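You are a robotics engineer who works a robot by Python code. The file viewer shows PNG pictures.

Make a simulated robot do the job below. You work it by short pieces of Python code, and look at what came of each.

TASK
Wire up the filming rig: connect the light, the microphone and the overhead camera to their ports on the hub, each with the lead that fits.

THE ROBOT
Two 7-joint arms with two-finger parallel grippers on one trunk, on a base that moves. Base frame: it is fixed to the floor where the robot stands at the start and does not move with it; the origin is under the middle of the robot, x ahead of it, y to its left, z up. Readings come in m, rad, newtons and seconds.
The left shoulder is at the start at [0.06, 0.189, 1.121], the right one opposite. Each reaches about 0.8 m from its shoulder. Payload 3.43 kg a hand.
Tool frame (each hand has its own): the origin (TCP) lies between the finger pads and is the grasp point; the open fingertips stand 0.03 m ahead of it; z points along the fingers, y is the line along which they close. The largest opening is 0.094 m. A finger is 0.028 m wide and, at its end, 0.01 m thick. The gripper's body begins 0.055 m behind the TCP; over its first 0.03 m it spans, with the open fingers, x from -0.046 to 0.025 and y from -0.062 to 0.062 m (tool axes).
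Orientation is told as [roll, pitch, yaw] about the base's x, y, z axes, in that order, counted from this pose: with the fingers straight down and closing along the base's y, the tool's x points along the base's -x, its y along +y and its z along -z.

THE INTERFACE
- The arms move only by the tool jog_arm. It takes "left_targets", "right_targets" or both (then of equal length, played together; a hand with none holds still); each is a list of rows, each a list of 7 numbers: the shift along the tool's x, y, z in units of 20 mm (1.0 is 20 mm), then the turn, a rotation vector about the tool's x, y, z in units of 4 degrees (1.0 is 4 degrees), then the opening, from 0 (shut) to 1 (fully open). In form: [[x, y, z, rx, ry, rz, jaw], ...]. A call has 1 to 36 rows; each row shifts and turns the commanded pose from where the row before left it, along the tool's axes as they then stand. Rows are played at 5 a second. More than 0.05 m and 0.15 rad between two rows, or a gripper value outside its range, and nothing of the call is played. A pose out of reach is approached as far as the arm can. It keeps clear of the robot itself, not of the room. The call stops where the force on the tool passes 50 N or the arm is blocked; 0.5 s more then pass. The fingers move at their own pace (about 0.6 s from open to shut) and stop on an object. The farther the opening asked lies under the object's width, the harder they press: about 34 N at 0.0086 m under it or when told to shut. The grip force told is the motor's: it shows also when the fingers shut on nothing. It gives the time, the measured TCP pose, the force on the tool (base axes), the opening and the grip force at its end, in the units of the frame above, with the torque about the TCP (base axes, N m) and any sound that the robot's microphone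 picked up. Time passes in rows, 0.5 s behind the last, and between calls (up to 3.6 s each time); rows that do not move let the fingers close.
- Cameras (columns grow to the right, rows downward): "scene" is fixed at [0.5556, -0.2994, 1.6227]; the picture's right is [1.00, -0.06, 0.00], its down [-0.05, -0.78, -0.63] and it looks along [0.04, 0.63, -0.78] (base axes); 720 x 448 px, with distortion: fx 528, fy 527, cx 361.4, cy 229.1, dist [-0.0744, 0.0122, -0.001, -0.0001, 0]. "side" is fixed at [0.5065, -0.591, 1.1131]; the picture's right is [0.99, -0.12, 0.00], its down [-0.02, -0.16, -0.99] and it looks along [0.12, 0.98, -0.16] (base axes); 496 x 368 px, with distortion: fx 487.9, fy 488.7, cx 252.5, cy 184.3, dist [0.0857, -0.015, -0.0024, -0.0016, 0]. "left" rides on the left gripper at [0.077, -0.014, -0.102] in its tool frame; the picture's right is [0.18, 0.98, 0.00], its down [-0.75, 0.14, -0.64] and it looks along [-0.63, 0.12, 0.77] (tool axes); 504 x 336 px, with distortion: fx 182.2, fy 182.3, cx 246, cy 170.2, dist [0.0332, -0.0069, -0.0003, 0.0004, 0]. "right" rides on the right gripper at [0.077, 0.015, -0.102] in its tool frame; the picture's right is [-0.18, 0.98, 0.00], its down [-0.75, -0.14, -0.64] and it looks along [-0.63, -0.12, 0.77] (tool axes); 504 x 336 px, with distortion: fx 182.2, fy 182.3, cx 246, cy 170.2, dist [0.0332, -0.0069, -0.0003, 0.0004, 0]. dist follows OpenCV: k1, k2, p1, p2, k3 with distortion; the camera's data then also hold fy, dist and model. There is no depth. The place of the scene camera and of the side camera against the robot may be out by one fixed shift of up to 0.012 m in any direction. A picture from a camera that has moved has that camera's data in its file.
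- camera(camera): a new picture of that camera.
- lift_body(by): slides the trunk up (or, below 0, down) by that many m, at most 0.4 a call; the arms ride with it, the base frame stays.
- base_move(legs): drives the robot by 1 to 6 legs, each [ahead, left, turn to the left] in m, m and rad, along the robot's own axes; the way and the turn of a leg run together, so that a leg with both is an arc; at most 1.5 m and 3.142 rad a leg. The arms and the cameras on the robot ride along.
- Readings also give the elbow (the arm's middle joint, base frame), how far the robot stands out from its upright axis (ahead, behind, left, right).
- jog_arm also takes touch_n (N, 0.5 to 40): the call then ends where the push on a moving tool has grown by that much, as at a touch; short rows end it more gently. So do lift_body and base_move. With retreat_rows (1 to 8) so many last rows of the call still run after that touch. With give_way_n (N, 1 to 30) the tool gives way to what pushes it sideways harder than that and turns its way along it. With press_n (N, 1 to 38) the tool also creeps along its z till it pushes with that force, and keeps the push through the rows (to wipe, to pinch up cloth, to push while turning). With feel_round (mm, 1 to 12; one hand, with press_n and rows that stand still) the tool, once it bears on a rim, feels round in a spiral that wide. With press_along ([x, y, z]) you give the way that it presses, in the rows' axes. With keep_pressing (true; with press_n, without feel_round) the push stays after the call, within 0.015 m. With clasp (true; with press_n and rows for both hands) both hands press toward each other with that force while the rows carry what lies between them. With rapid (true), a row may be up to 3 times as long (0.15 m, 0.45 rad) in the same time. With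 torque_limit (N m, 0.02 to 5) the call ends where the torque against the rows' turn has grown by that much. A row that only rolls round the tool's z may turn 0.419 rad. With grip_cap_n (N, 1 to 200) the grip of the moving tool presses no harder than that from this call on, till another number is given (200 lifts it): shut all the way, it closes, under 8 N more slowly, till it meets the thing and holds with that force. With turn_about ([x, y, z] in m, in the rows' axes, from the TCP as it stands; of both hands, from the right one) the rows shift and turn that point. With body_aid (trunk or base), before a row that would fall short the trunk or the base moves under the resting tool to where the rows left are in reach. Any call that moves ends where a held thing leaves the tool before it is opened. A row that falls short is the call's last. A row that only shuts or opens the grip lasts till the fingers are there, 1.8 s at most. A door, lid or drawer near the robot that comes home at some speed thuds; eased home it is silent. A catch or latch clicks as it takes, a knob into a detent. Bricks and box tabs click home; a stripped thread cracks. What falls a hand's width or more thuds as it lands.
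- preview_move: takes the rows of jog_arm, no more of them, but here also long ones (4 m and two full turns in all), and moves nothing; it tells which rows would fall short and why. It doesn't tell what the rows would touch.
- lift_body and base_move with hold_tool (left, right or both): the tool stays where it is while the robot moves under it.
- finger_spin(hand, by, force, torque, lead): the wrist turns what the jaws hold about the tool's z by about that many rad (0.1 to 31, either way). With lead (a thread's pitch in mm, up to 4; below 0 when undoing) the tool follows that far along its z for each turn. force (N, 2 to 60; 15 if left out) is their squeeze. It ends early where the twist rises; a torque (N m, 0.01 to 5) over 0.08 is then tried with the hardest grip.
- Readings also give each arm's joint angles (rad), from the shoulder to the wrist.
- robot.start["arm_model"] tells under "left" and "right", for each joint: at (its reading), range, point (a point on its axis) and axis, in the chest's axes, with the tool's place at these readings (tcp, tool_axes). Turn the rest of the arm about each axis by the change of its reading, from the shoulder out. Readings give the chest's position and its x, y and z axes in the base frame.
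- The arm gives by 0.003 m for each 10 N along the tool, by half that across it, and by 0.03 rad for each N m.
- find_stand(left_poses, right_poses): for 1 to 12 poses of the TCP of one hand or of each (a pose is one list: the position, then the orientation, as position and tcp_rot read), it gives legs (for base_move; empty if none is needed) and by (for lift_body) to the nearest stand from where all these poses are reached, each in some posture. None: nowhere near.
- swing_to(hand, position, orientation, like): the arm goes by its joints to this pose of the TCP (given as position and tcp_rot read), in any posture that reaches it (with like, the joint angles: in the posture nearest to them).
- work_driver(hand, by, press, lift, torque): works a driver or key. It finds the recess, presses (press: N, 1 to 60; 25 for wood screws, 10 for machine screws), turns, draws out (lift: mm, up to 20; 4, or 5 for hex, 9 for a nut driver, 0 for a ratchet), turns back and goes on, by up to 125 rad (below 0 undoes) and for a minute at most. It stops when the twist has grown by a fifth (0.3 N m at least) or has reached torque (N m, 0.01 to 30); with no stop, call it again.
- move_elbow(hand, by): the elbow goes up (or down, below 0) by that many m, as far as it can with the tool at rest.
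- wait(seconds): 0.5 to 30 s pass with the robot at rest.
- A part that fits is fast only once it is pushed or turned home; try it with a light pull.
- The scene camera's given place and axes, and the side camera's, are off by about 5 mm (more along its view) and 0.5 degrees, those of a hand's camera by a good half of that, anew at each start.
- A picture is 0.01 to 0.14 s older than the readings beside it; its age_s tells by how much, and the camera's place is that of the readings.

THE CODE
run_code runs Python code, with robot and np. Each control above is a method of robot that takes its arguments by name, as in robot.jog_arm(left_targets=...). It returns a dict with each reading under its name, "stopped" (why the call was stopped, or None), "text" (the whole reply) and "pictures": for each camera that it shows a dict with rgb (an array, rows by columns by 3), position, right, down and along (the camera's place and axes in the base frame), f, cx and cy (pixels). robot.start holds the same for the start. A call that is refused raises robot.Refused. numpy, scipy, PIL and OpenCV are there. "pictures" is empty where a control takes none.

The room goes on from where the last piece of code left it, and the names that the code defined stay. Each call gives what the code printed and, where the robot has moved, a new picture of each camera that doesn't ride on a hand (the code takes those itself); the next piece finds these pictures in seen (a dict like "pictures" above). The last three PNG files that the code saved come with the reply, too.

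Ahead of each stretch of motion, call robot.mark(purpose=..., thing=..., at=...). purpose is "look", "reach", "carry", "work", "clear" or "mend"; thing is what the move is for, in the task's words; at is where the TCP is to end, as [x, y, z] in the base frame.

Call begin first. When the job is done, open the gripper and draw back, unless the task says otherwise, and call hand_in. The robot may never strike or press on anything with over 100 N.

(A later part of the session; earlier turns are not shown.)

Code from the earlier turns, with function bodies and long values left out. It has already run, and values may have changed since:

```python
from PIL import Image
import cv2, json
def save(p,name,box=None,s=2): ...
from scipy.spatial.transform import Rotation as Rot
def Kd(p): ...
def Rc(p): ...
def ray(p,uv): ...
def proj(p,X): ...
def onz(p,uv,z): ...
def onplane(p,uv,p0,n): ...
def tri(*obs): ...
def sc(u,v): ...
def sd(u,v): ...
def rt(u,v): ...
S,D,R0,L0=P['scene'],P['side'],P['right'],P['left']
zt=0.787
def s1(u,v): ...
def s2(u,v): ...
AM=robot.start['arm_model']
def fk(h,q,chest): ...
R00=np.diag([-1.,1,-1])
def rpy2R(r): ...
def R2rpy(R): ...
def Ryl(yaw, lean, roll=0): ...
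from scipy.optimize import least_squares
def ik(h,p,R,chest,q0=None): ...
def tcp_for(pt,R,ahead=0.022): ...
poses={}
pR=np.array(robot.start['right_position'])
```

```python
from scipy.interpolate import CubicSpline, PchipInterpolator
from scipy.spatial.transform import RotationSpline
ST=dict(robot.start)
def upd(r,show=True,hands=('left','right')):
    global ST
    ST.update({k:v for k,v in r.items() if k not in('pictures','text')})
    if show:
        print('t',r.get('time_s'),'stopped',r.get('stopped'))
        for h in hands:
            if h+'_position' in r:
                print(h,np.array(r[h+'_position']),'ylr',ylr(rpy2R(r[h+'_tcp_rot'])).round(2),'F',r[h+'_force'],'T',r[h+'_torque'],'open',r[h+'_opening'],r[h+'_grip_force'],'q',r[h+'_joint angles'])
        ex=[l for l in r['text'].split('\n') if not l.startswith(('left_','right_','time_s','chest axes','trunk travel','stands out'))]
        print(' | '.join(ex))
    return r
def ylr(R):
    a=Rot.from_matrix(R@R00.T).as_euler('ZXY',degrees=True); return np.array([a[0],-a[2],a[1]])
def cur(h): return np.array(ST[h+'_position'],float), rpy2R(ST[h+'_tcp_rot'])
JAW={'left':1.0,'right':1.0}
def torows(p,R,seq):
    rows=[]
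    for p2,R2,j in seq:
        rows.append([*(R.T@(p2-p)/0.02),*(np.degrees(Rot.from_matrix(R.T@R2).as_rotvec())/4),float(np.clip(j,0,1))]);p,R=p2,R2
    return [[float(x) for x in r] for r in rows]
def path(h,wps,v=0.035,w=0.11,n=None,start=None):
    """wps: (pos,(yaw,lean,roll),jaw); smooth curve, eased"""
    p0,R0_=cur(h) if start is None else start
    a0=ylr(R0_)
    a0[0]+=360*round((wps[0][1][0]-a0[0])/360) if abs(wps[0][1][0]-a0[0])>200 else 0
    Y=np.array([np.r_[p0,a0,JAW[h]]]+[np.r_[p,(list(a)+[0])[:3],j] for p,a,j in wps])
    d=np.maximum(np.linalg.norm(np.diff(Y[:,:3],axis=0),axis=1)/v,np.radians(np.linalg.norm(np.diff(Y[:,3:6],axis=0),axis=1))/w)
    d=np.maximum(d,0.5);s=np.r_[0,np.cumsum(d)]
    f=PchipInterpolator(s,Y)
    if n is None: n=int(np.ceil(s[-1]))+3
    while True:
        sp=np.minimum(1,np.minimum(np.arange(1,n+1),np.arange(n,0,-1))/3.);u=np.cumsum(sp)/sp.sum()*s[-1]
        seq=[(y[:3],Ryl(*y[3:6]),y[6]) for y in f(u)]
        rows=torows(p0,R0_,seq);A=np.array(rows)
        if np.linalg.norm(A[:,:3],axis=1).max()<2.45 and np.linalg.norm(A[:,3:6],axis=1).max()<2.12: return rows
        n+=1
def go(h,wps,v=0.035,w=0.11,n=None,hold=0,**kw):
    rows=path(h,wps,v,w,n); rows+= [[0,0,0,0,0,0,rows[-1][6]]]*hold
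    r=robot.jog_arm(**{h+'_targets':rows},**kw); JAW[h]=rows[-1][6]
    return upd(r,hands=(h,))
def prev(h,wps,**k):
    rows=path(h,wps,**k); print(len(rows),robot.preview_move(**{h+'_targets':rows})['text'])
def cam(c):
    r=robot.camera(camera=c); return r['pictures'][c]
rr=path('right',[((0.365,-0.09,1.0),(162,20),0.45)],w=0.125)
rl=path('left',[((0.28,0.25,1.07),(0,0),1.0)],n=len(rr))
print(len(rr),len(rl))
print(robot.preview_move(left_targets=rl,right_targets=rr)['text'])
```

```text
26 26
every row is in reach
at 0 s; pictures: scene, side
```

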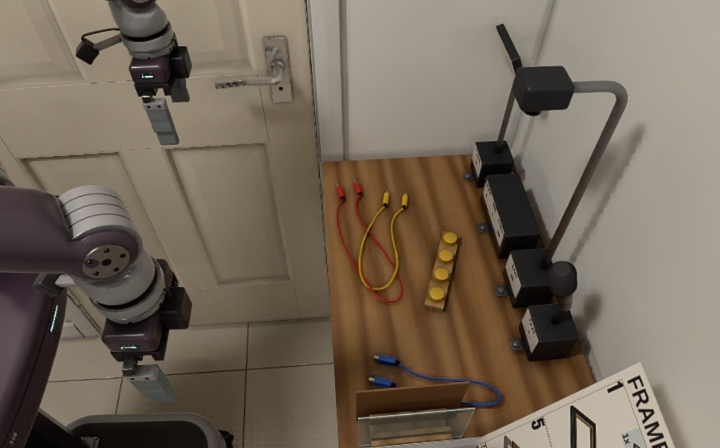

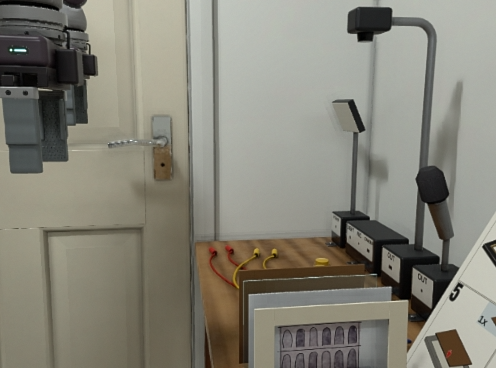

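```python
def camavg(c,n=6):
    ps=[cam(c) for _ in range(n)]
    p=dict(ps[-1]);p['rgb']=np.mean([q['rgb'] for q in ps],axis=0).round().astype(np.uint8);return p
S0=camavg('scene');D0=camavg('side')
robot.mark(purpose='reach',thing='blue lead, first plug',at=[0.62,0.09,1.0])
r=upd(robot.jog_arm(left_targets=rl,right_targets=rr));JAW['right']=0.45
HR=[cam('right')];HL=[cam('left')]
r=upd(robot.base_move(legs=[[0.255,0.18,0]]))
HR.append(camavg('right'));HL.append(camavg('left'))
save(HR[-1],'a.png',None,2.5);save(HL[-1],'b.png',None,2)
```

```text
t 6.8 stopped None
left [0.2795 0.2495 1.0709] ylr [-0.06 -0.06 -0.11] F [0.2, -0.9, 0.3] T [-0.03, 0.01, -0.03] open 0.0939 0.0 q [0.271, -0.213, 0.25, 2.29, 0.0, 0.817, -0.272]
right [ 0.3623 -0.0923  0.9984] ylr [159.97  19.6    0.16] F [-0.3, -0.1, -0.8] T [0.0, -0.03, 0.03] open 0.043 0.0 q [-0.199, 0.384, 0.223, 1.862, 0.209, 0.979, -2.737]
left joints allow a turn about the tool's z of: [2.618, -3.142] | right joints allow a turn about the tool's z of: [5.76, -0.175] | robot x, y, heading: [-0.0003, 0.0021, 0.001] | chest position: [0.0006, -0.001, 1.1237]
t 9.0 stopped None
left [0.5363 0.4298 1.0715] ylr [0.06 0.11 0.  ] F [0.8, 0.1, 0.4] T [0.01, 0.0, 0.02] open 0.0939 0.0 q [0.272, -0.216, 0.25, 2.292, 0.002, 0.817, -0.274]
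right [0.6202 0.0883 0.9983] ylr [160.07  19.48   0.11] F [-0.3, 0.4, -0.3] T [0.05, 0.03, 0.01] open 0.043 0.0 q [-0.199, 0.38, 0.225, 1.866, 0.209, 0.977, -2.735]
robot x, y, heading: [0.2603, 0.1774, -0.001] | chest position: [0.2592, 0.18, 1.1233]
at 9 s; pictures: scene, side, a.png, b.png
```

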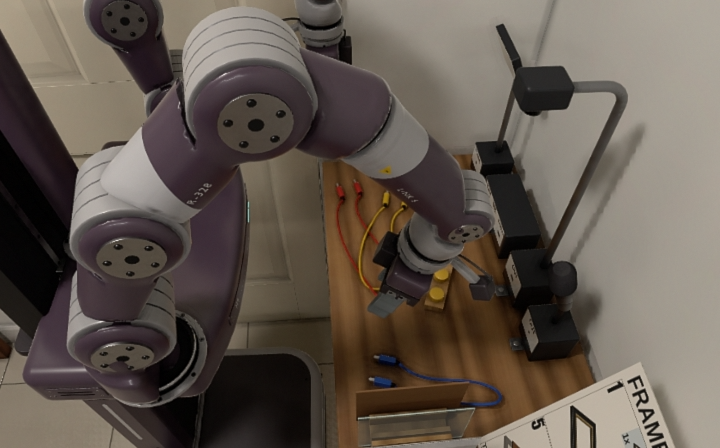

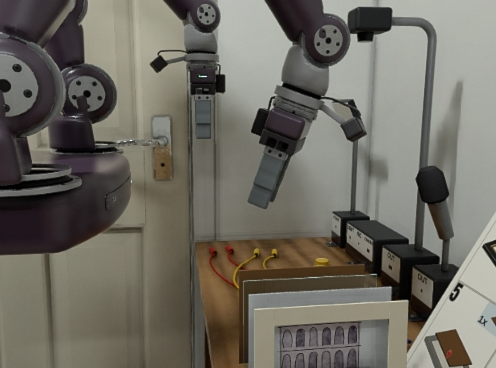

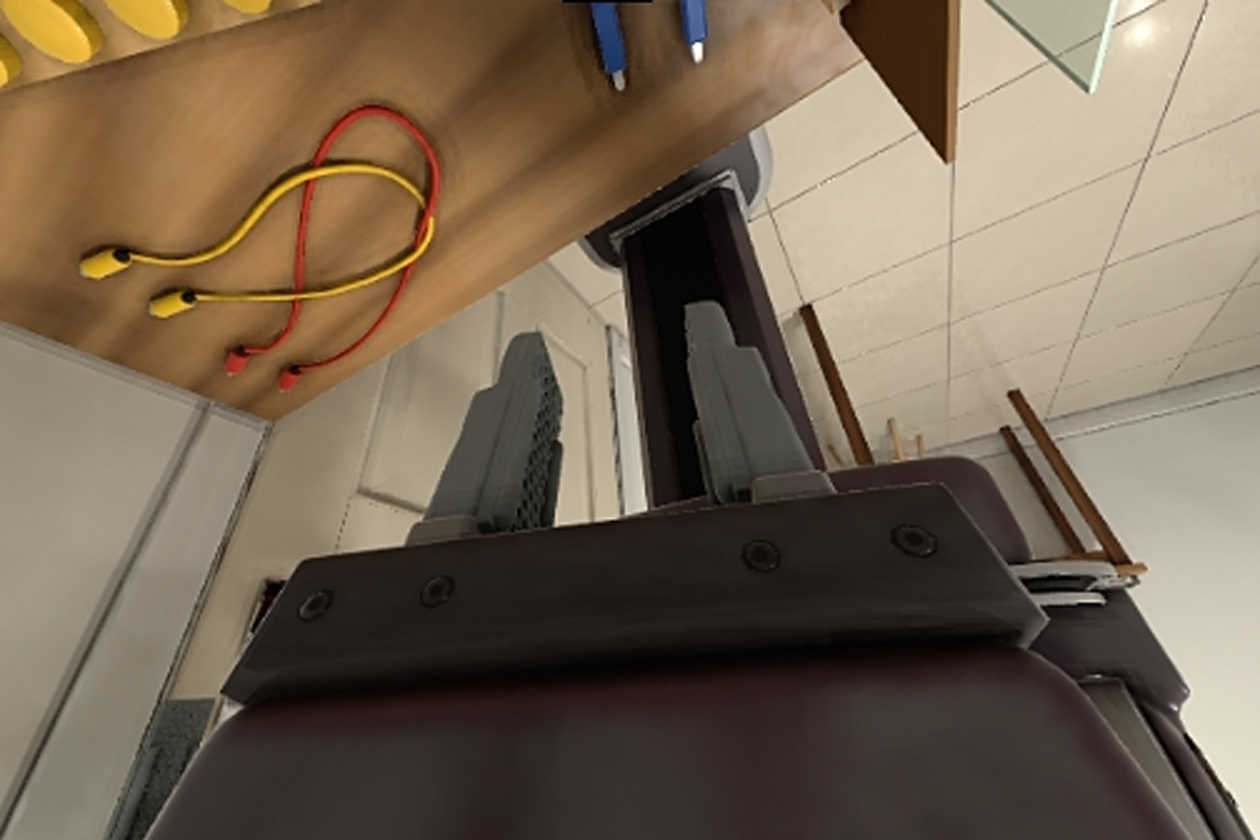

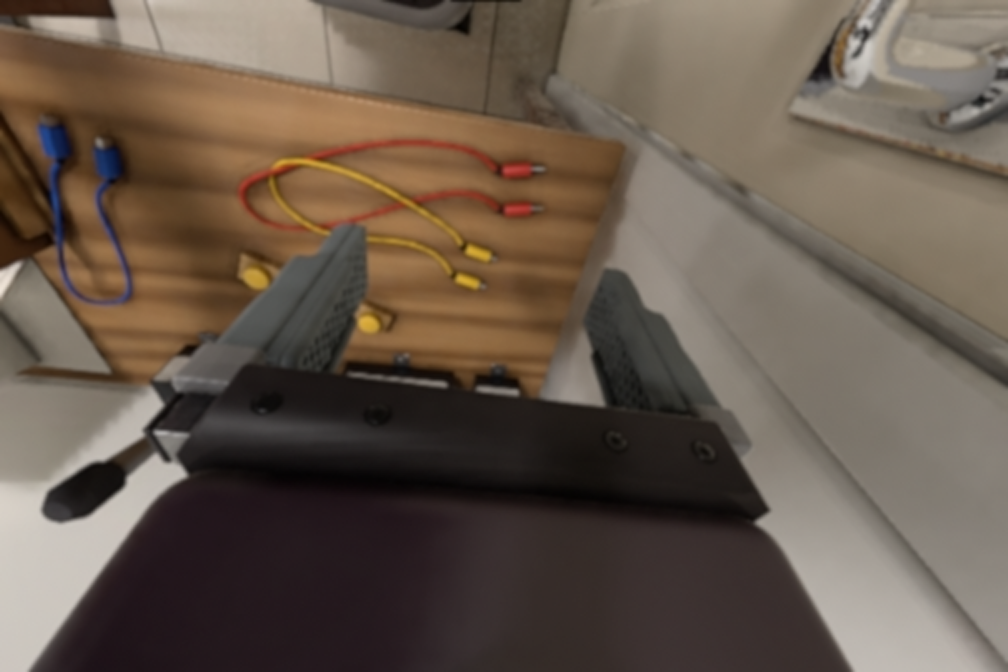

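```python
save(HR[-1],'a.png',(20,30,200,170),7)
save(HR[-1],'b.png',(220,0,400,80),7)
save(S0,'c.png',(325,170,425,310),8)
```

```text
at 9 s; pictures: a.png, b.png, c.png
```

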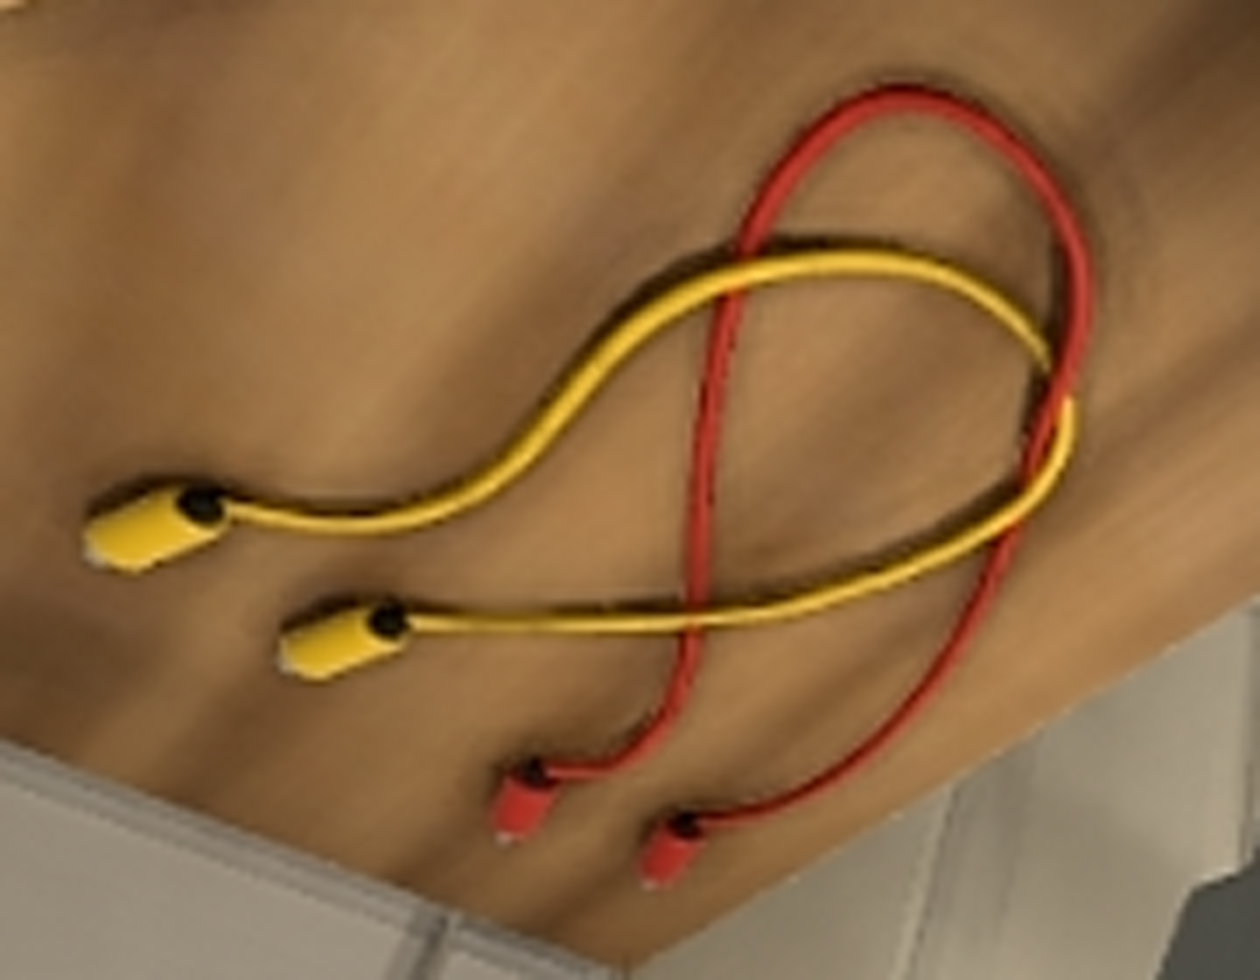

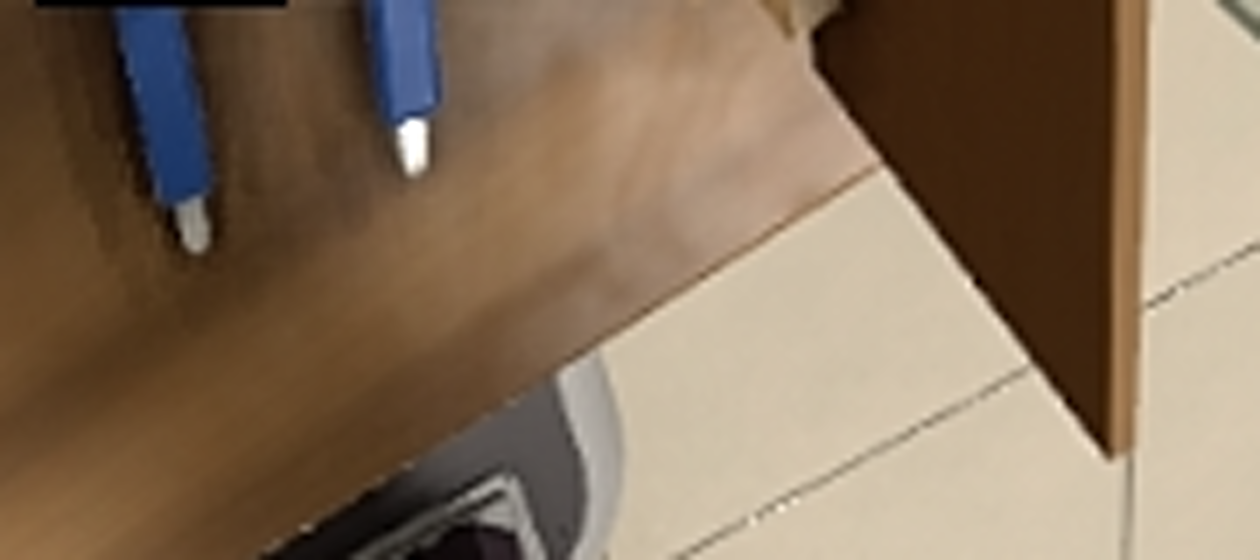

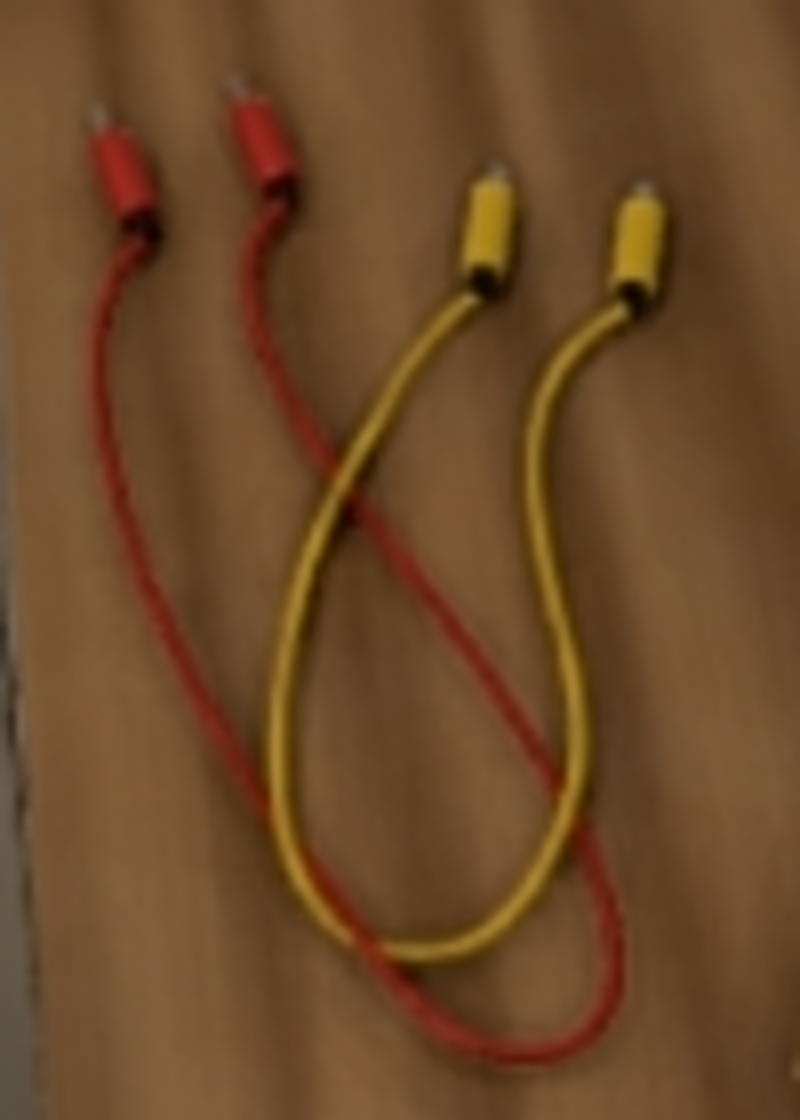

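```python
def crop(p,box,s):
    a=p['rgb'] if isinstance(p,dict) else p
    a=a[box[1]:box[3],box[0]:box[2]]
    return cv2.resize(np.ascontiguousarray(a),None,fx=s,fy=s,interpolation=cv2.INTER_CUBIC)
def gam(a,g=0.7): return (255*(a/255.)**g).astype(np.uint8)
def out(a,name): Image.fromarray(a).save(name)
out(gam(np.hstack([crop(HL[-1],(10,50,70,100),10),crop(R0,(265,155,325,205),10)])),'a.png')
out(gam(crop(S0,(360,345,410,395),18)),'b.png')
out(gam(crop(D0,(340,215,440,305),11),1),'c.png')
```

```text
at 9 s; pictures: a.png, b.png, c.png
```

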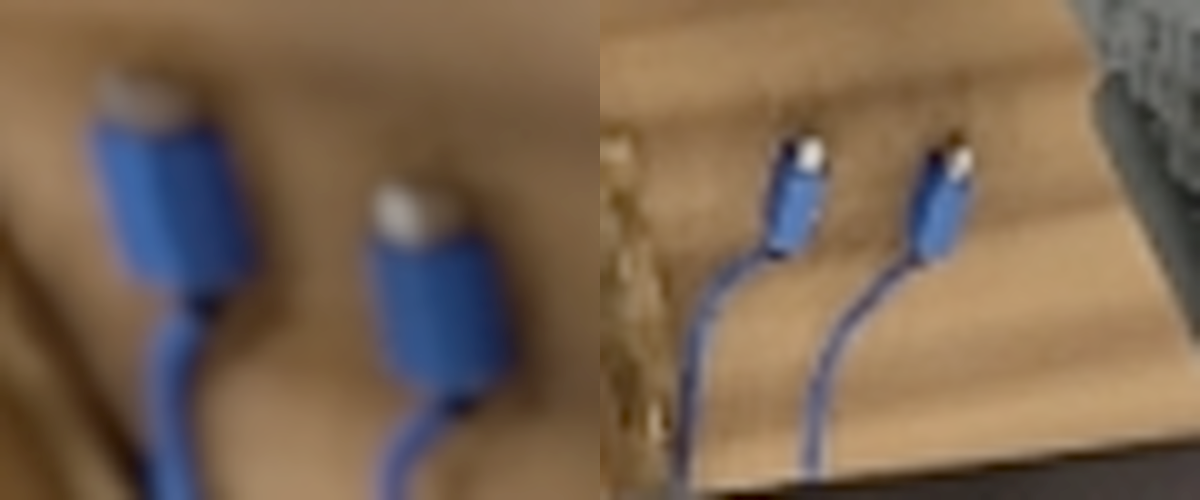

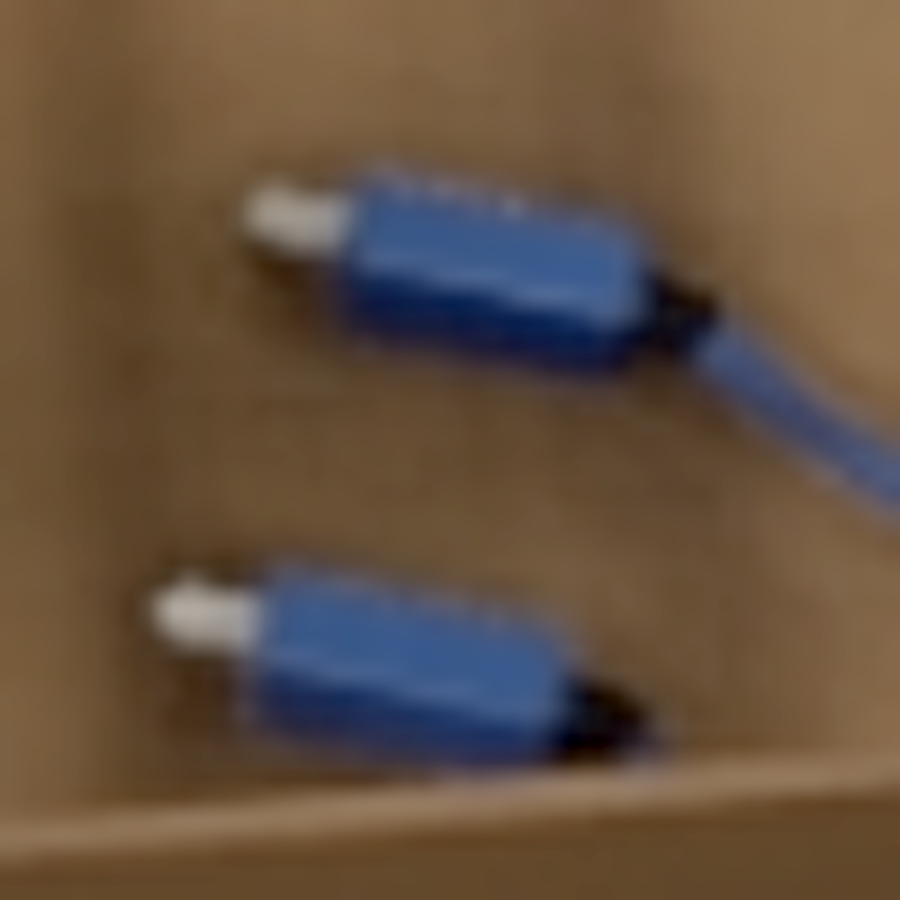

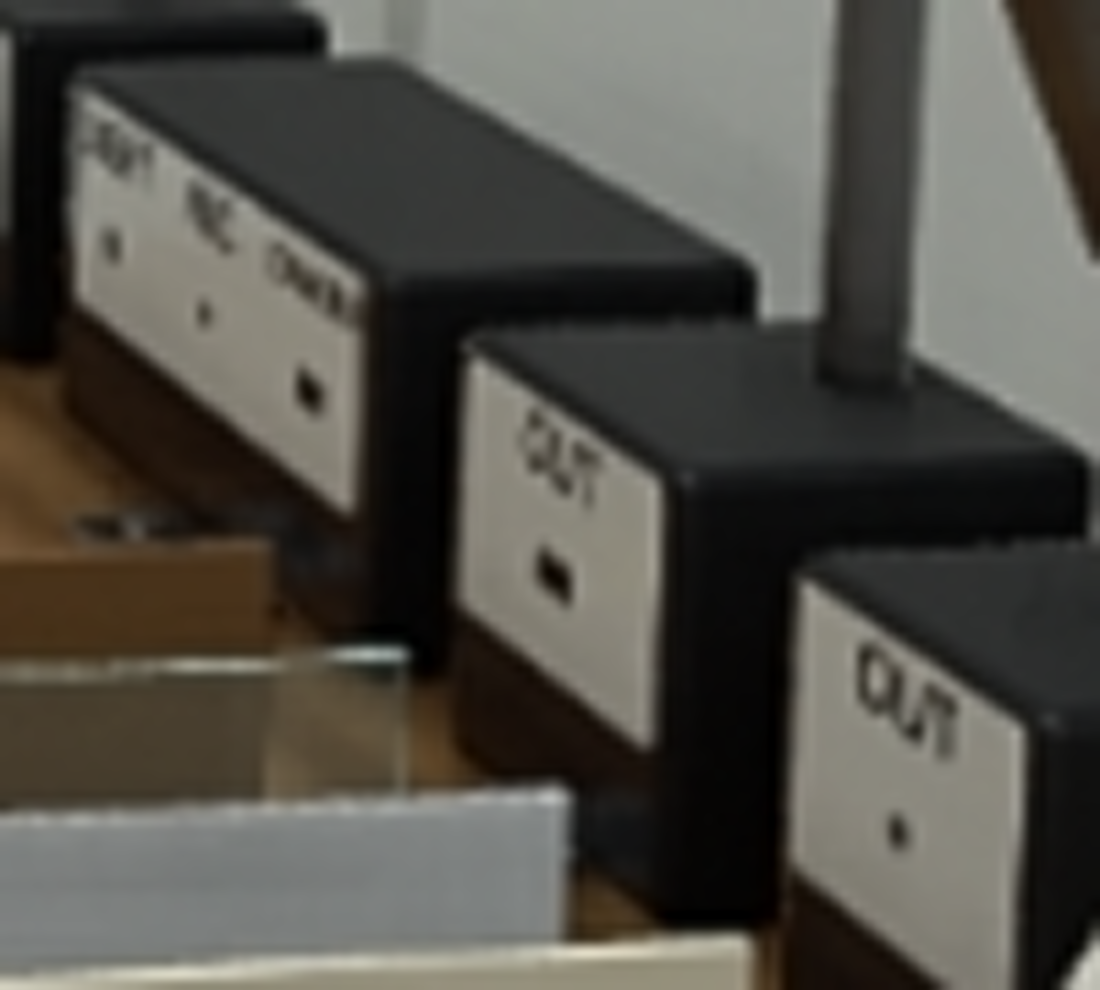

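```python
def zc(p,box,s,g=0.8,step=10,marks=()):
    a=gam(crop(p,box,s),g).copy()
    for u in range(-(-box[0]//step)*step,box[2],step):
        x=int(round((u-box[0]+.5)*s-.5));cv2.line(a,(x,0),(x,8),(0,255,255),1);cv2.putText(a,str(u),(x-10,20),0,0.38,(0,255,255),1)
    for v in range(-(-box[1]//step)*step,box[3],step):
        y=int(round((v-box[1]+.5)*s-.5));cv2.line(a,(0,y),(8,y),(0,255,255),1);cv2.putText(a,str(v),(9,y+4),0,0.38,(0,255,255),1)
    for m in marks:
        x=(m[0]-box[0]+.5)*s-.5;y=(m[1]-box[1]+.5)*s-.5
        if -50<x<5000 and -50<y<5000: cv2.drawMarker(a,(int(round(x)),int(round(y))),(0,255,0),cv2.MARKER_CROSS,7,1)
    return a
def zi(box,s,x,y): return (box[0]+(x+.5)/s-.5,box[1]+(y+.5)/s-.5)
CAM0={'right':(np.array([0.077,0.015,-0.102]),),'left':(np.array([0.077,-0.014,-0.102]),)}
def mount(p,h,st):
    pt=np.array(st[h+'_position']);R=rpy2R(st[h+'_tcp_rot'])
    return R.T@(np.array(p['position'])-pt), R.T@Rc(p)
MN={'right':mount(HR[1],'right',ST),'left':mount(HL[1],'left',ST)}
print(MN,mount(R0,'right',robot.start),mount(L0,'left',robot.start))
def toolcam(p,h,M=None):
    t,R=(M or MN[h]);q=dict(p);q['position']=t;q['right'],q['down'],q['along']=R.T;return q
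def fpts(w): return [[x,s*(w/2+d),z] for s in(-1,1) for x,d,z in[(.014,0,.03),(.014,.01,.03),(-.014,0,.03),(.014,0,0),(.014,0,-.03)]]
out(zc(R0,(130,100,370,230),5,marks=proj(toolcam(R0,'right'),fpts(.0938))),'a.png')
out(zc(HR[1],(170,105,330,230),7,marks=proj(toolcam(R0,'right'),fpts(.043))),'b.png')
out(zc(HL[1],(110,100,350,230),5,marks=proj(toolcam(L0,'left'),fpts(.0939))),'c.png')
```

```text
{'right': (array([ 0.0771,  0.0132, -0.1031]), array([[-0.1851, -0.7525, -0.6321],
       [ 0.9827, -0.1419, -0.1189],
       [-0.0003, -0.6432,  0.7657]])), 'left': (array([ 0.0764, -0.015 , -0.1018]), array([[ 0.1854, -0.7541, -0.63  ],
       [ 0.9827,  0.1412,  0.1202],
       [-0.0017, -0.6414,  0.7672]]))} (array([ 0.0769,  0.015 , -0.1015]), array([[-0.1858, -0.754 , -0.63  ],
       [ 0.9826, -0.141 , -0.121 ],
       [ 0.0024, -0.6415,  0.7671]])) (array([ 0.0778, -0.0148, -0.1018]), array([[ 0.1833, -0.7538, -0.631 ],
       [ 0.9831,  0.1407,  0.1175],
       [ 0.0002, -0.6418,  0.7669]]))
at 9 s; pictures: a.png, b.png, c.png
```

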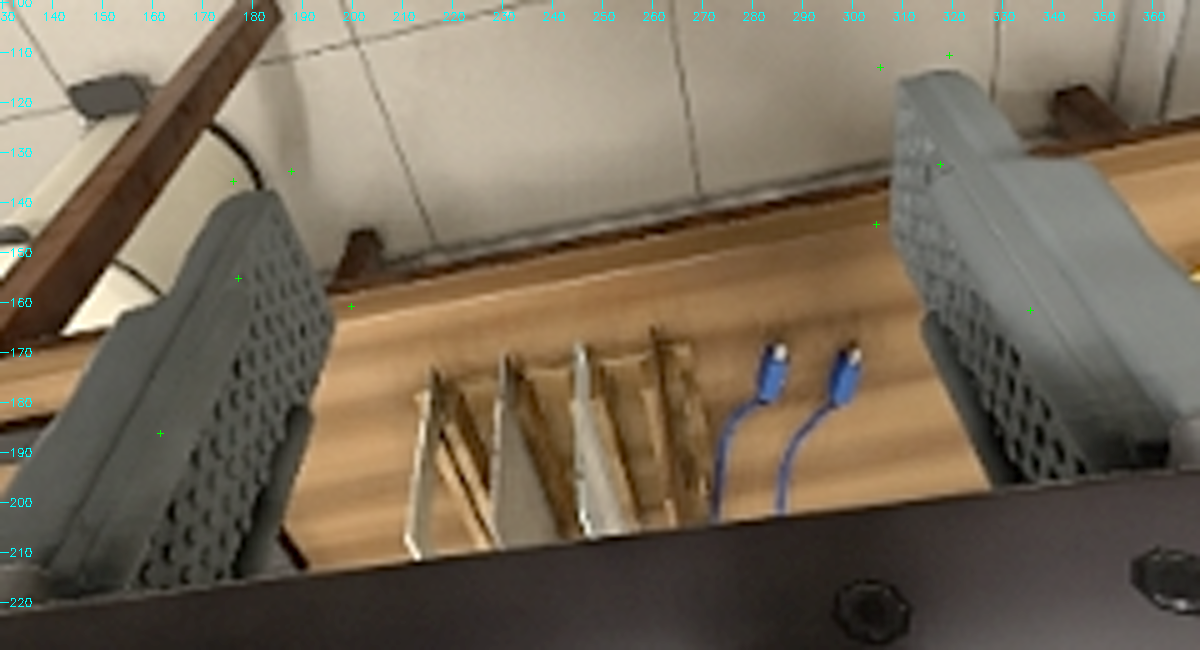

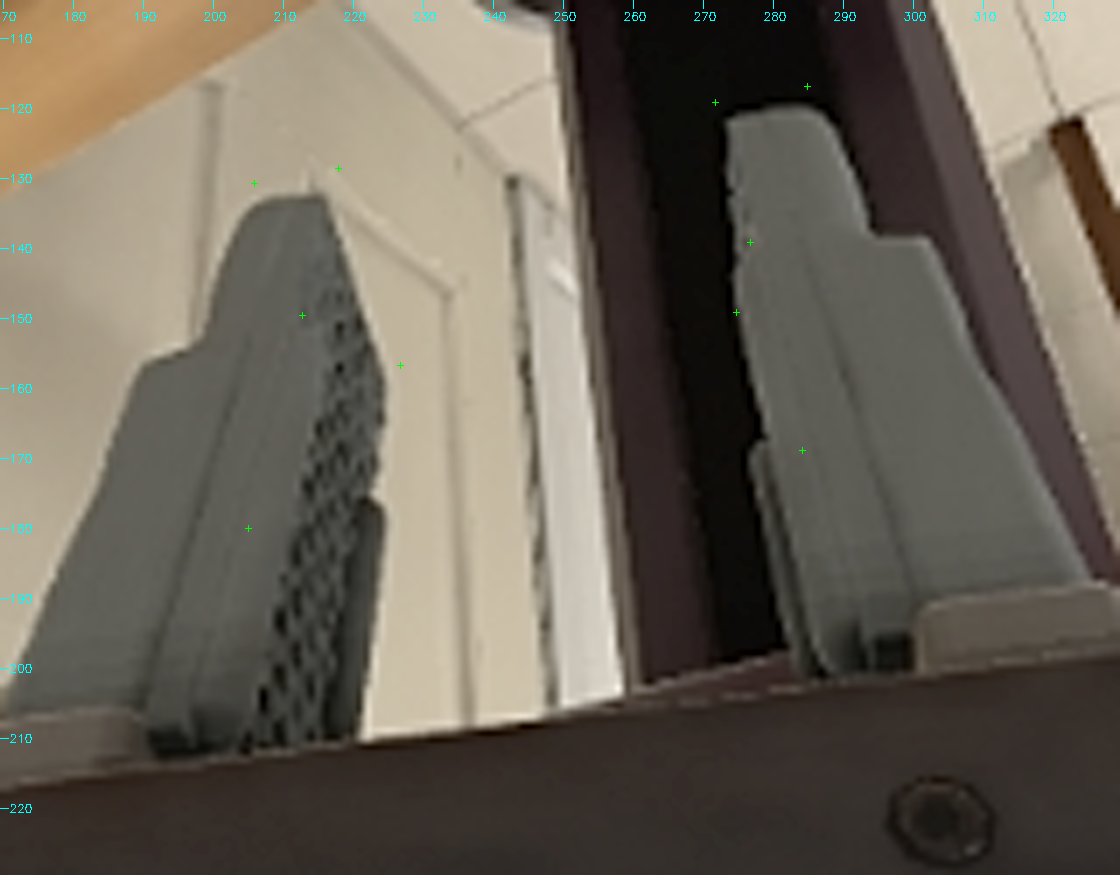

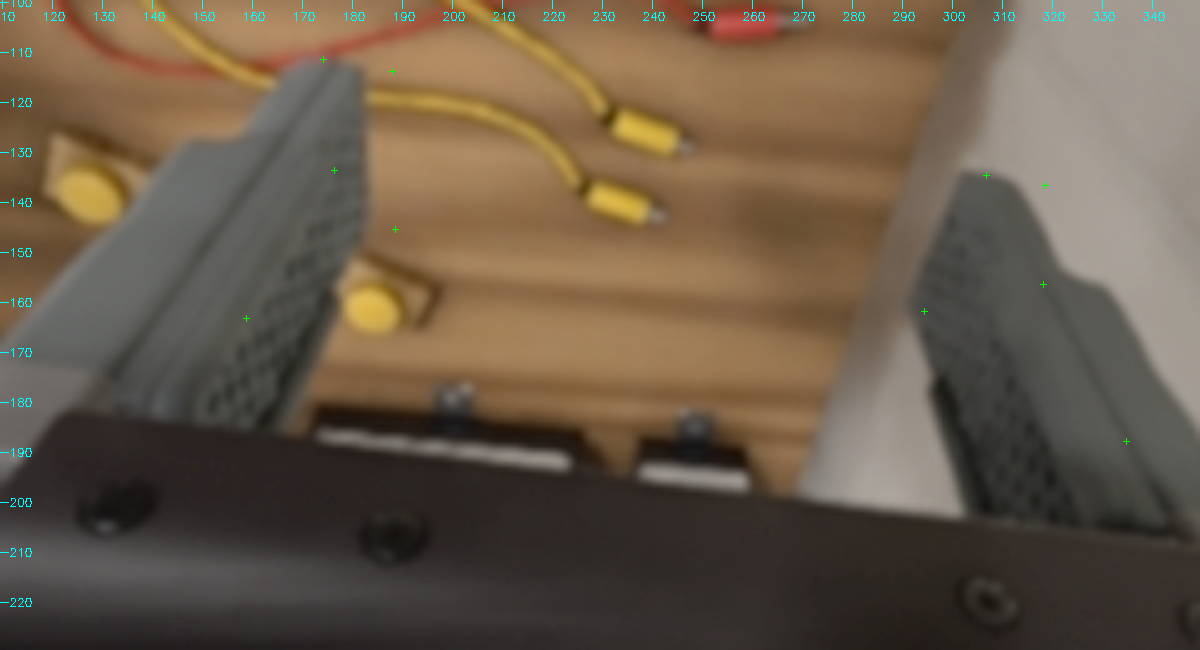

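```python
def blob(p,uv,col,rad=12,opn=3,s=4):
    a=p['rgb'];u,v=int(round(uv[0])),int(round(uv[1]))
    box=(max(0,u-rad),max(0,v-rad),min(a.shape[1],u+rad+1),min(a.shape[0],v+rad+1))
    c=crop(p,box,s).astype(float);r_,g_,b_=c[...,0],c[...,1],c[...,2];t=r_+g_+b_+20
    if col=='r': m=(r_-1.5*g_)/t
    if col=='y': m=(g_-1.3*b_)/t*np.clip(t/250,0,1)
    if col=='b': m=(b_-r_)/t
    if col=='k': m=-t
    bg=np.median(m) ;pk=np.percentile(m[(v-box[1]-2)*s:(v-box[1]+3)*s,(u-box[0]-2)*s:(u-box[0]+3)*s],85)
    k=(m>(bg+pk)/2).astype(np.uint8)
    if opn: k=cv2.morphologyEx(k,cv2.MORPH_OPEN,cv2.getStructuringElement(cv2.MORPH_ELLIPSE,(int(opn*s)|1,)*2))
    n,l,st,ce=cv2.connectedComponentsWithStats(k)
    if n<2: return None
    pts=np.array([zi(box,s,*q) for q in ce[1:]]);i=np.argmin(np.linalg.norm(pts-uv,axis=1));return pts[i]
V={'S':S0,'D':D0,'R0':R0,'R1':HR[0],'R2':HR[1],'L0':L0,'L1':HL[0],'L2':HL[1]}
G={'r1':((.557,.476,.792),'r'),'r2':((.595,.487,.792),'r'),'y1':((.653,.451,.792),'y'),'y2':((.692,.442,.792),'y'),'b1':((.622,.083,.796),'b'),'b2':((.611,.044,.796),'b')}
tiles=[];OBS={}
for vn,p in V.items():
    row=[]
    for k,(X,col) in G.items():
        uv=proj(p,X);H,W=p['rgb'].shape[:2]
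        t=np.zeros((150,150,3),np.uint8)
        if 15<uv[0]<W-16 and 15<uv[1]<H-16 and (np.array(X)-p['position'])@p['along']>0:
            b=blob(p,uv,col,opn=3.2 if vn not in('R0','L0','L1','R1') else 2.2)
            u,v=uv.round().astype(int)
            t=zc(p,(u-15,v-15,u+15,v+15),5,step=1000,marks=[b] if b is not None else [])
            OBS[(vn,k)]=b
        cv2.putText(t,vn+' '+k,(2,145),0,.45,(255,255,255),1);row.append(t)
    tiles.append(np.hstack(row))
out(np.vstack(tiles),'a.png')
out(np.vstack([crop(HR[0],(0,0,504,336),2),crop(HL[0],(0,0,504,336),2)]),'b.png')
```

```text
at 9 s; pictures: a.png, b.png
```

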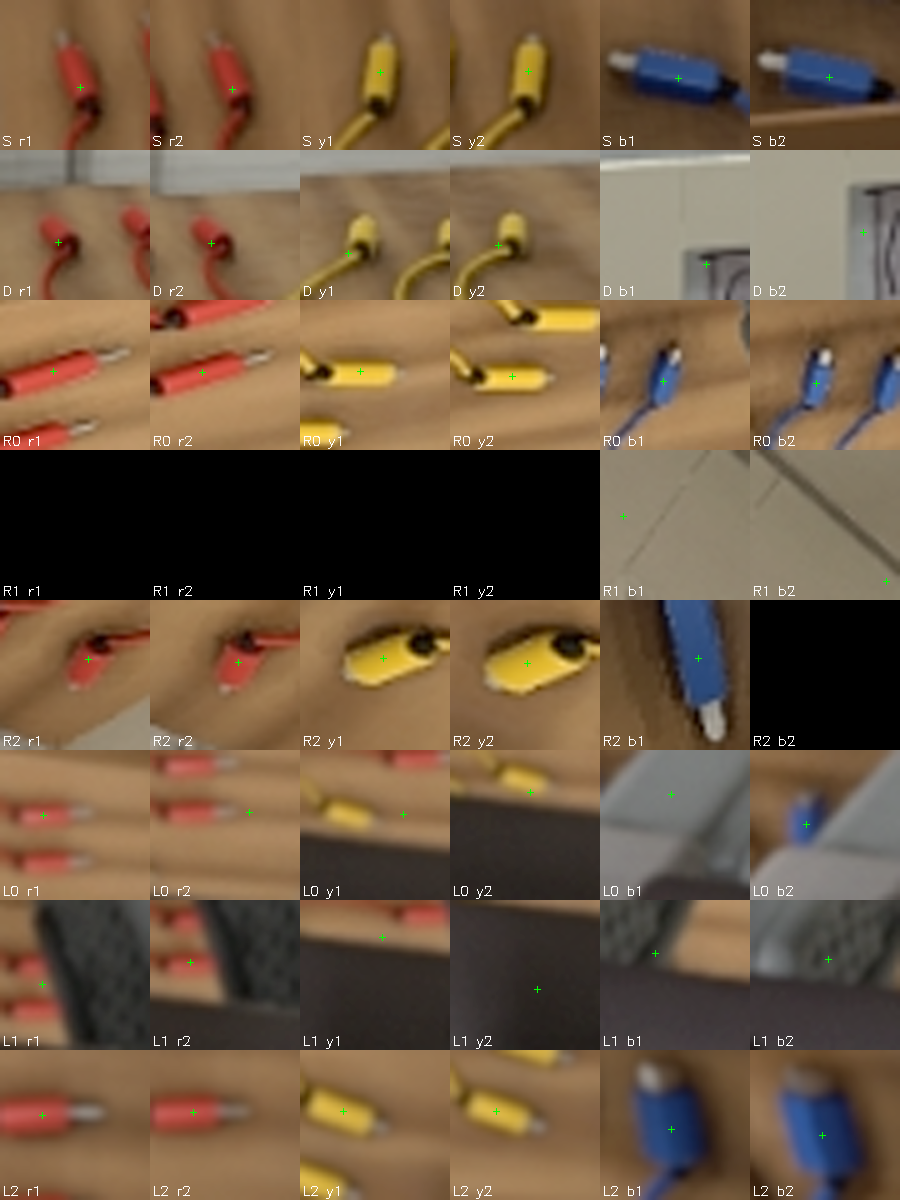

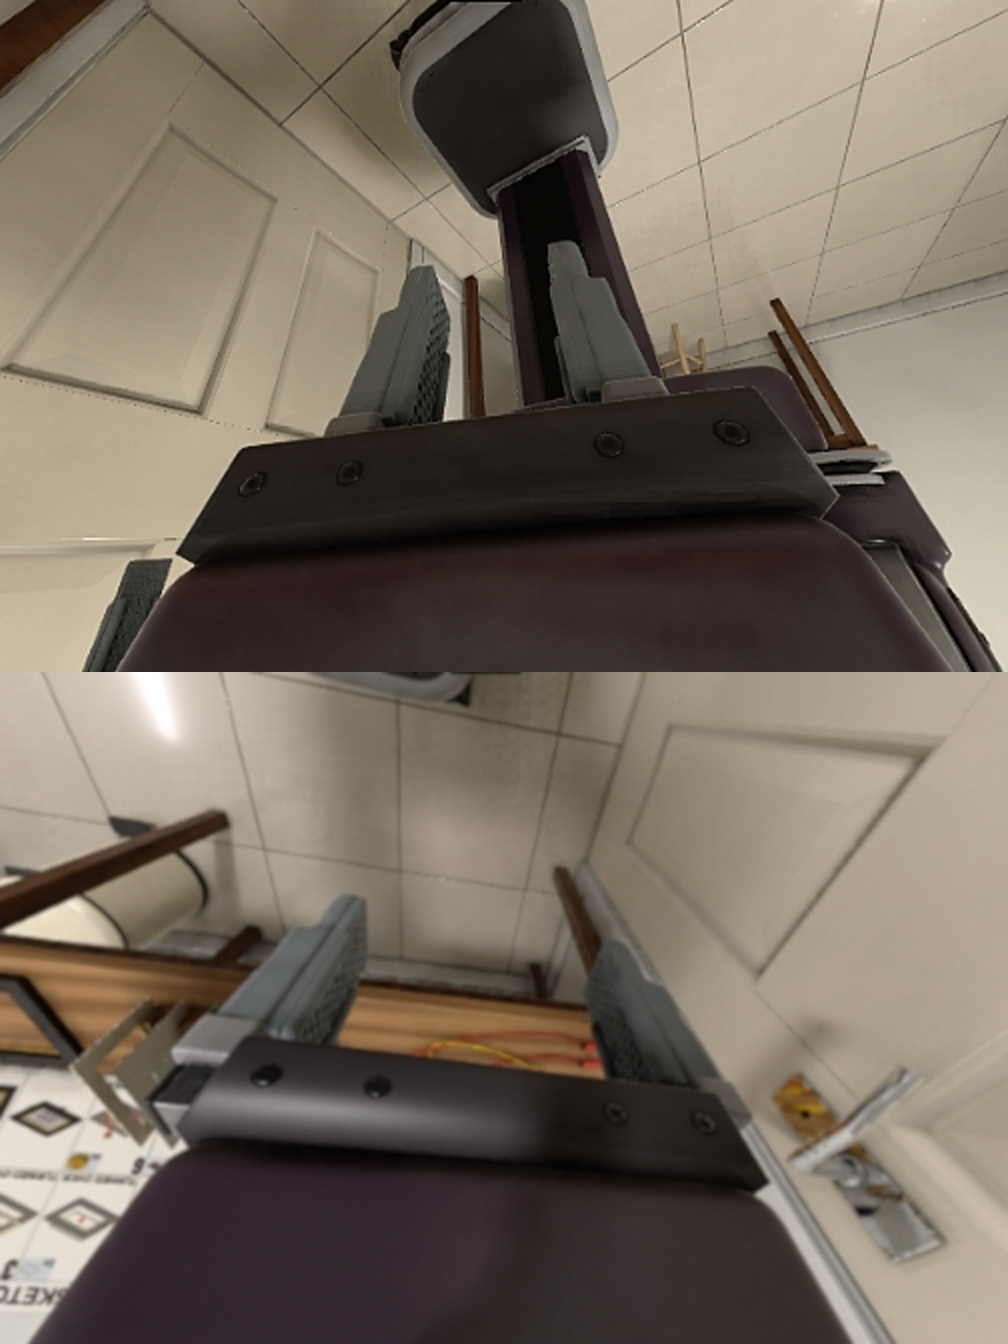

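```python
man={'S':dict(r1=(76,75),r2=(78,74),y1=(80,72),y2=(78,72),b1=(77,77),b2=(79,77)),
'D':dict(r1=(58,82),r2=(61,83),y1=(63,84),y2=(62,82)),
'R0':dict(r1=(48,72),r2=(48,73),y1=(58,74),y2=(62,77),b1=(63,80),b2=(67,82)),
'R2':dict(r1=(86,64),r2=(87,65),y1=(87,57),y2=(84,60)),
'L0':dict(r1=(44,66),r2=(42,63),y1=(50,64)),
'L2':dict(r1=(33,65),r2=(36,62),y1=(41,64),y2=(47,65),b1=(71,78),b2=(72,83))}
OB=[]
for vn,d in man.items():
    for k,xy in d.items():
        u,v=proj(V[vn],G[k][0]).round().astype(int);OB.append((vn,k,zi((u-15,v-15),5,*xy),0.5))
l2=lambda x,y: zi((110,100),5,x,y); r0=lambda x,y: zi((400,100),7,x,y); d1=lambda x,y: zi((340,215),11,x,y)
for k,os in {'corner':[('S',sc(46,150)),('D',sd(22,291)),('L2',zi((0,0),2,627,143))],
 'board':[('S',sc(162,951)),('D',sd(196,402)),('R2',zi((220,0),7,1115,458))],
 'knob1':[('S',sc(490,411)),('D',sd(527,360)),('L2',l2(372,307))],'knob4':[('S',sc(443,608)),('L2',l2(90,194))],
 'scrL':[('S',sc(553,196)),('D',sd(564,295)),('L2',l2(694,425)),('R0',r0(265,735))],'scrH':[('S',sc(604,376)),('L2',l2(455,398)),('D',sd(648,372))],
 'light':[('S',sc(582,148)),('D',sd(583,226)),('R0',r0(333,831))],'hubL':[('S',sc(618,265)),('D',d1(110,245)),('R0',r0(83,858))],
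 'hubM':[('S',sc(639,329)),('D',d1(204,314))],'hubC':[('S',sc(660,400)),('D',d1(310,390))],'cam':[('S',sc(707,552)),('D',d1(553,576))],'mic':[('S',sc(767,743)),('D',d1(898,833))],
 'boardR':[('S',sc(556,919)),('D',sd(697,378))],'handle':[('S',(217,84)),('D',(109,146))],'camhead':[('S',(543,88)),('D',(369,20))]}.items():
    for vn,uv in os: OB.append((vn,k,uv,1.5 if k in('camhead','handle','corner') else 0.6))
def nomM(h):
    s=1 if h=='right' else -1
    t=np.array([.077,.015*s,-.102]) if h=='right' else np.array([.077,-.0145,-.102])
    Ms=[MN[h][1],mount(R0 if h=='right' else L0,h,robot.start)[1]]
    return t,Rot.from_matrix(Ms).mean().as_matrix()
NM={h:nomM(h) for h in('left','right')}
a1=lambda x,y: zi((130,100),5,x,y); a2=lambda x,y: zi((170,105),7,x,y)
FO={'right':[((.014,-.0469,.03),a1(275,190)),((.014,.0469,.03),a1(897,76)),((-.014,-.0469,.03),a1(337,320)),((-.014,.0469,.03),a1(892,243)),((.014,-.0215,.03),a2(326,194)),((.014,.0215,.03),a2(725,115)),((-.014,-.0215,.03),a2(387,383))],
'left':[((.014,-.0469,.03),l2(362,66)),((.014,.0469,.03),l2(962,170)),((-.014,-.0469,.03),l2(370,233)),((-.014,.0469,.03),l2(910,303))]}
SCR={'right':[zi((0,0),2.5,*q) for q in[(315,604),(436,590),(761,555),(913,539)]],'left':[zi((0,0),2,*q) for q in[(266,404),(377,414),(616,440),(703,451)]]}
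def kind(vn): return {'S':'scene','D':'side','R':'right','L':'left'}[vn[0]]
def adj(p,d):
    q=dict(p);R=Rc(p);q['position']=np.array(p['position'])+R@d[:3];R=R@Rot.from_rotvec(d[3:6]).as_matrix();q['right'],q['down'],q['along']=R.T;return q
CI=['scene','side','right','left']
def BA(extra=None,show=True):
    global CAL,PT,VA,FP
    names=sorted({o[1] for o in OB});hv=sorted({o[0] for o in OB if o[0][0] in'RL'})
    X0=[]
    for n in names:
        os=[(V[o[0]],o[2]) for o in OB if o[1]==n];X0.append(tri(*os)[0])
    x0=np.r_[np.zeros(24+6*len(hv)),[.001,.001,.001,.02,-.065,.019,.037],np.ravel(X0)]
    def un(x):
        c={k:x[6*i:6*i+6] for i,k in enumerate(CI)};e={k:x[24+6*i:30+6*i] for i,k in enumerate(hv)};o=24+6*len(hv)
        return c,e,x[o:o+7],dict(zip(names,x[o+7:].reshape(-1,3)))
    def f(x):
        c,e,g,X=un(x);r=[]
        va={vn:adj(V[vn],c[kind(vn)]+e.get(vn,0)) for vn in {o[0] for o in OB}}
        for vn,p in va.items():
            os=[o for o in OB if o[0]==vn]
            r+=list(((np.atleast_2d(proj(p,[X[o[1]] for o in os]))-np.array([o[2] for o in os]))/np.array([[o[3]] for o in os])).ravel())
        for h in('right','left'):
            p=adj(toolcam(R0,h,NM[h]),c[h])
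            Q=np.array([(q[0]-np.sign(q[0])*g[0],q[1]+np.sign(q[1])*g[1],q[2]-g[2]) for q,_ in FO[h]])
            r+=list(((proj(p,Q)-np.array([u for _,u in FO[h]]))/0.6).ravel())
            r+=list(((proj(p,[(g[3],y,g[4]) for y in(-g[6],-g[5],g[5],g[6])])-np.array(SCR[h]))/0.4).ravel())
            r+=list(c[h]/np.array([.002]*3+[.004]*3))
        r+=list((g[:3]-.0005)/.0007)
        for k in('scene','side'): r+=list(c[k]/np.array([.007]*3+[.007]*3))
        for k in hv: r+=list(e[k]/np.array([.0006]*3+[.0018]*3))
        if extra: r+=list(extra(X))
        return np.array(r)
    s=least_squares(f,x0,x_scale=.001,loss='soft_l1',max_nfev=30)
    CAL,e,FP,PT=un(s.x);VA={vn:adj(V[vn],CAL[kind(vn)]+e.get(vn,0)) for vn in V}
    if show:
        C=np.sqrt(np.diag(np.linalg.inv(s.jac.T@s.jac)))[31+6*len(hv):].reshape(-1,3)
        print('rms',np.sqrt(np.mean(s.fun**2)),FP)
        for k in CI: print(k,CAL[k])
        for n,c in zip(names,C): print(n,PT[n],(c*1000).round(1),[ (o[0],round(float(np.linalg.norm(proj(VA[o[0]],PT[n])-o[2])),1)) for o in OB if o[1]==n])
def ex0(X):
    z=[X[k][2] for k in('light','hubL','hubM','hubC','cam','mic')]
    return [(a-np.mean(z))/.0004 for a in z]+[(X['r1'][2]-X['r2'][2])/.0005,(X['y1'][2]-X['y2'][2])/.0005,(X['b1'][2]-X['b2'][2])/.0005,(X['y1'][2]-X['r1'][2])/.001,(X['b1'][2]-X['y1'][2]-.002)/.0015]
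BA(ex0)
```

```text
rms 0.5807536645601977 [ 0.0003  0.0007  0.0007  0.0236 -0.0635  0.0219  0.0397]
scene [ 0.004   0.0003  0.0077 -0.0127 -0.0025 -0.0089]
side [ 0.0058  0.0033  0.0008 -0.0022  0.0025 -0.0018]
right [-0.0015 -0.0015  0.0047  0.0027  0.0001  0.0027]
left [ 0.0028  0.0019 -0.0011 -0.      0.0033  0.0048]
b1 [0.6265 0.0752 0.7882] [1.4 1.4 1.9] [('S', 0.5), ('R0', 0.7), ('L2', 0.3)]
b2 [0.6154 0.0368 0.7882] [1.4 1.4 1.9] [('S', 0.3), ('R0', 0.8), ('L2', 0.2)]
board [ 0.5687 -0.0227  0.9089] [1.3 1.2 1.6] [('S', 0.6), ('D', 0.2), ('R2', 0.1)]
boardR [ 0.7278 -0.0188  0.909 ] [1.7 1.8 2. ] [('S', 0.2), ('D', 0.2)]
cam [0.8599 0.2051 0.8238] [2.  2.1 2.2] [('S', 0.0), ('D', 0.1)]
camhead [0.8018 0.2028 1.2392] [3.  4.6 2.9] [('S', 0.0), ('D', 0.0)]
corner [0.5195 0.5645 0.7753] [2.4 4.2 4.7] [('S', 0.9), ('D', 0.6), ('L2', 1.0)]
handle [0.3341 0.5422 1.0128] [3.1 8.2 4.4] [('S', 0.2), ('D', 0.2)]
hubC [0.8566 0.3045 0.8238] [2.  2.4 2.2] [('S', 0.1), ('D', 0.2)]
hubL [0.8532 0.4042 0.8238] [2.  2.4 2.2] [('S', 0.2), ('D', 0.1), ('R0', 0.3)]
hubM [0.8551 0.3551 0.8238] [2.  2.5 2.2] [('S', 0.1), ('D', 0.1)]
knob1 [0.7667 0.3164 0.8038] [1.6 1.8 2.1] [('S', 0.2), ('D', 0.1), ('L2', 0.7)]
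knob4 [0.7231 0.192  0.8025] [1.6 1.6 2.4] [('S', 0.2), ('L2', 0.2)]
light [0.8504 0.4997 0.8238] [2.1 2.6 2.2] [('S', 0.1), ('D', 0.2), ('R0', 0.1)]
mic [0.8641 0.0956 0.8238] [2.1 2.  2.2] [('S', 0.1), ('D', 0.1)]
r1 [0.5574 0.4625 0.7868] [1.1 1.5 1.8] [('S', 0.1), ('D', 0.1), ('R0', 0.5), ('R2', 0.4), ('L0', 0.4), ('L2', 0.1)]
r2 [0.5948 0.4725 0.7868] [1.2 1.5 1.8] [('S', 0.0), ('D', 0.1), ('R0', 0.2), ('R2', 0.5), ('L0', 0.3), ('L2', 0.1)]
scrH [0.8429 0.3556 0.7817] [1.9 2.1 2.4] [('S', 0.2), ('L2', 0.2), ('D', 0.2)]
scrL [0.8392 0.4993 0.7818] [2.1 2.6 2.6] [('S', 0.4), ('D', 0.2), ('L2', 0.4), ('R0', 0.2)]
y1 [0.653  0.4392 0.7868] [1.2 1.5 1.8] [('S', 0.0), ('D', 0.2), ('R0', 0.1), ('R2', 0.2), ('L0', 0.2), ('L2', 0.2)]
y2 [0.6915 0.4314 0.7868] [1.2 1.7 1.8] [('S', 0.1), ('D', 0.0), ('R0', 0.5), ('R2', 0.3), ('L2', 0.5)]
at 9 s; pictures: none, as the robot has not moved
```

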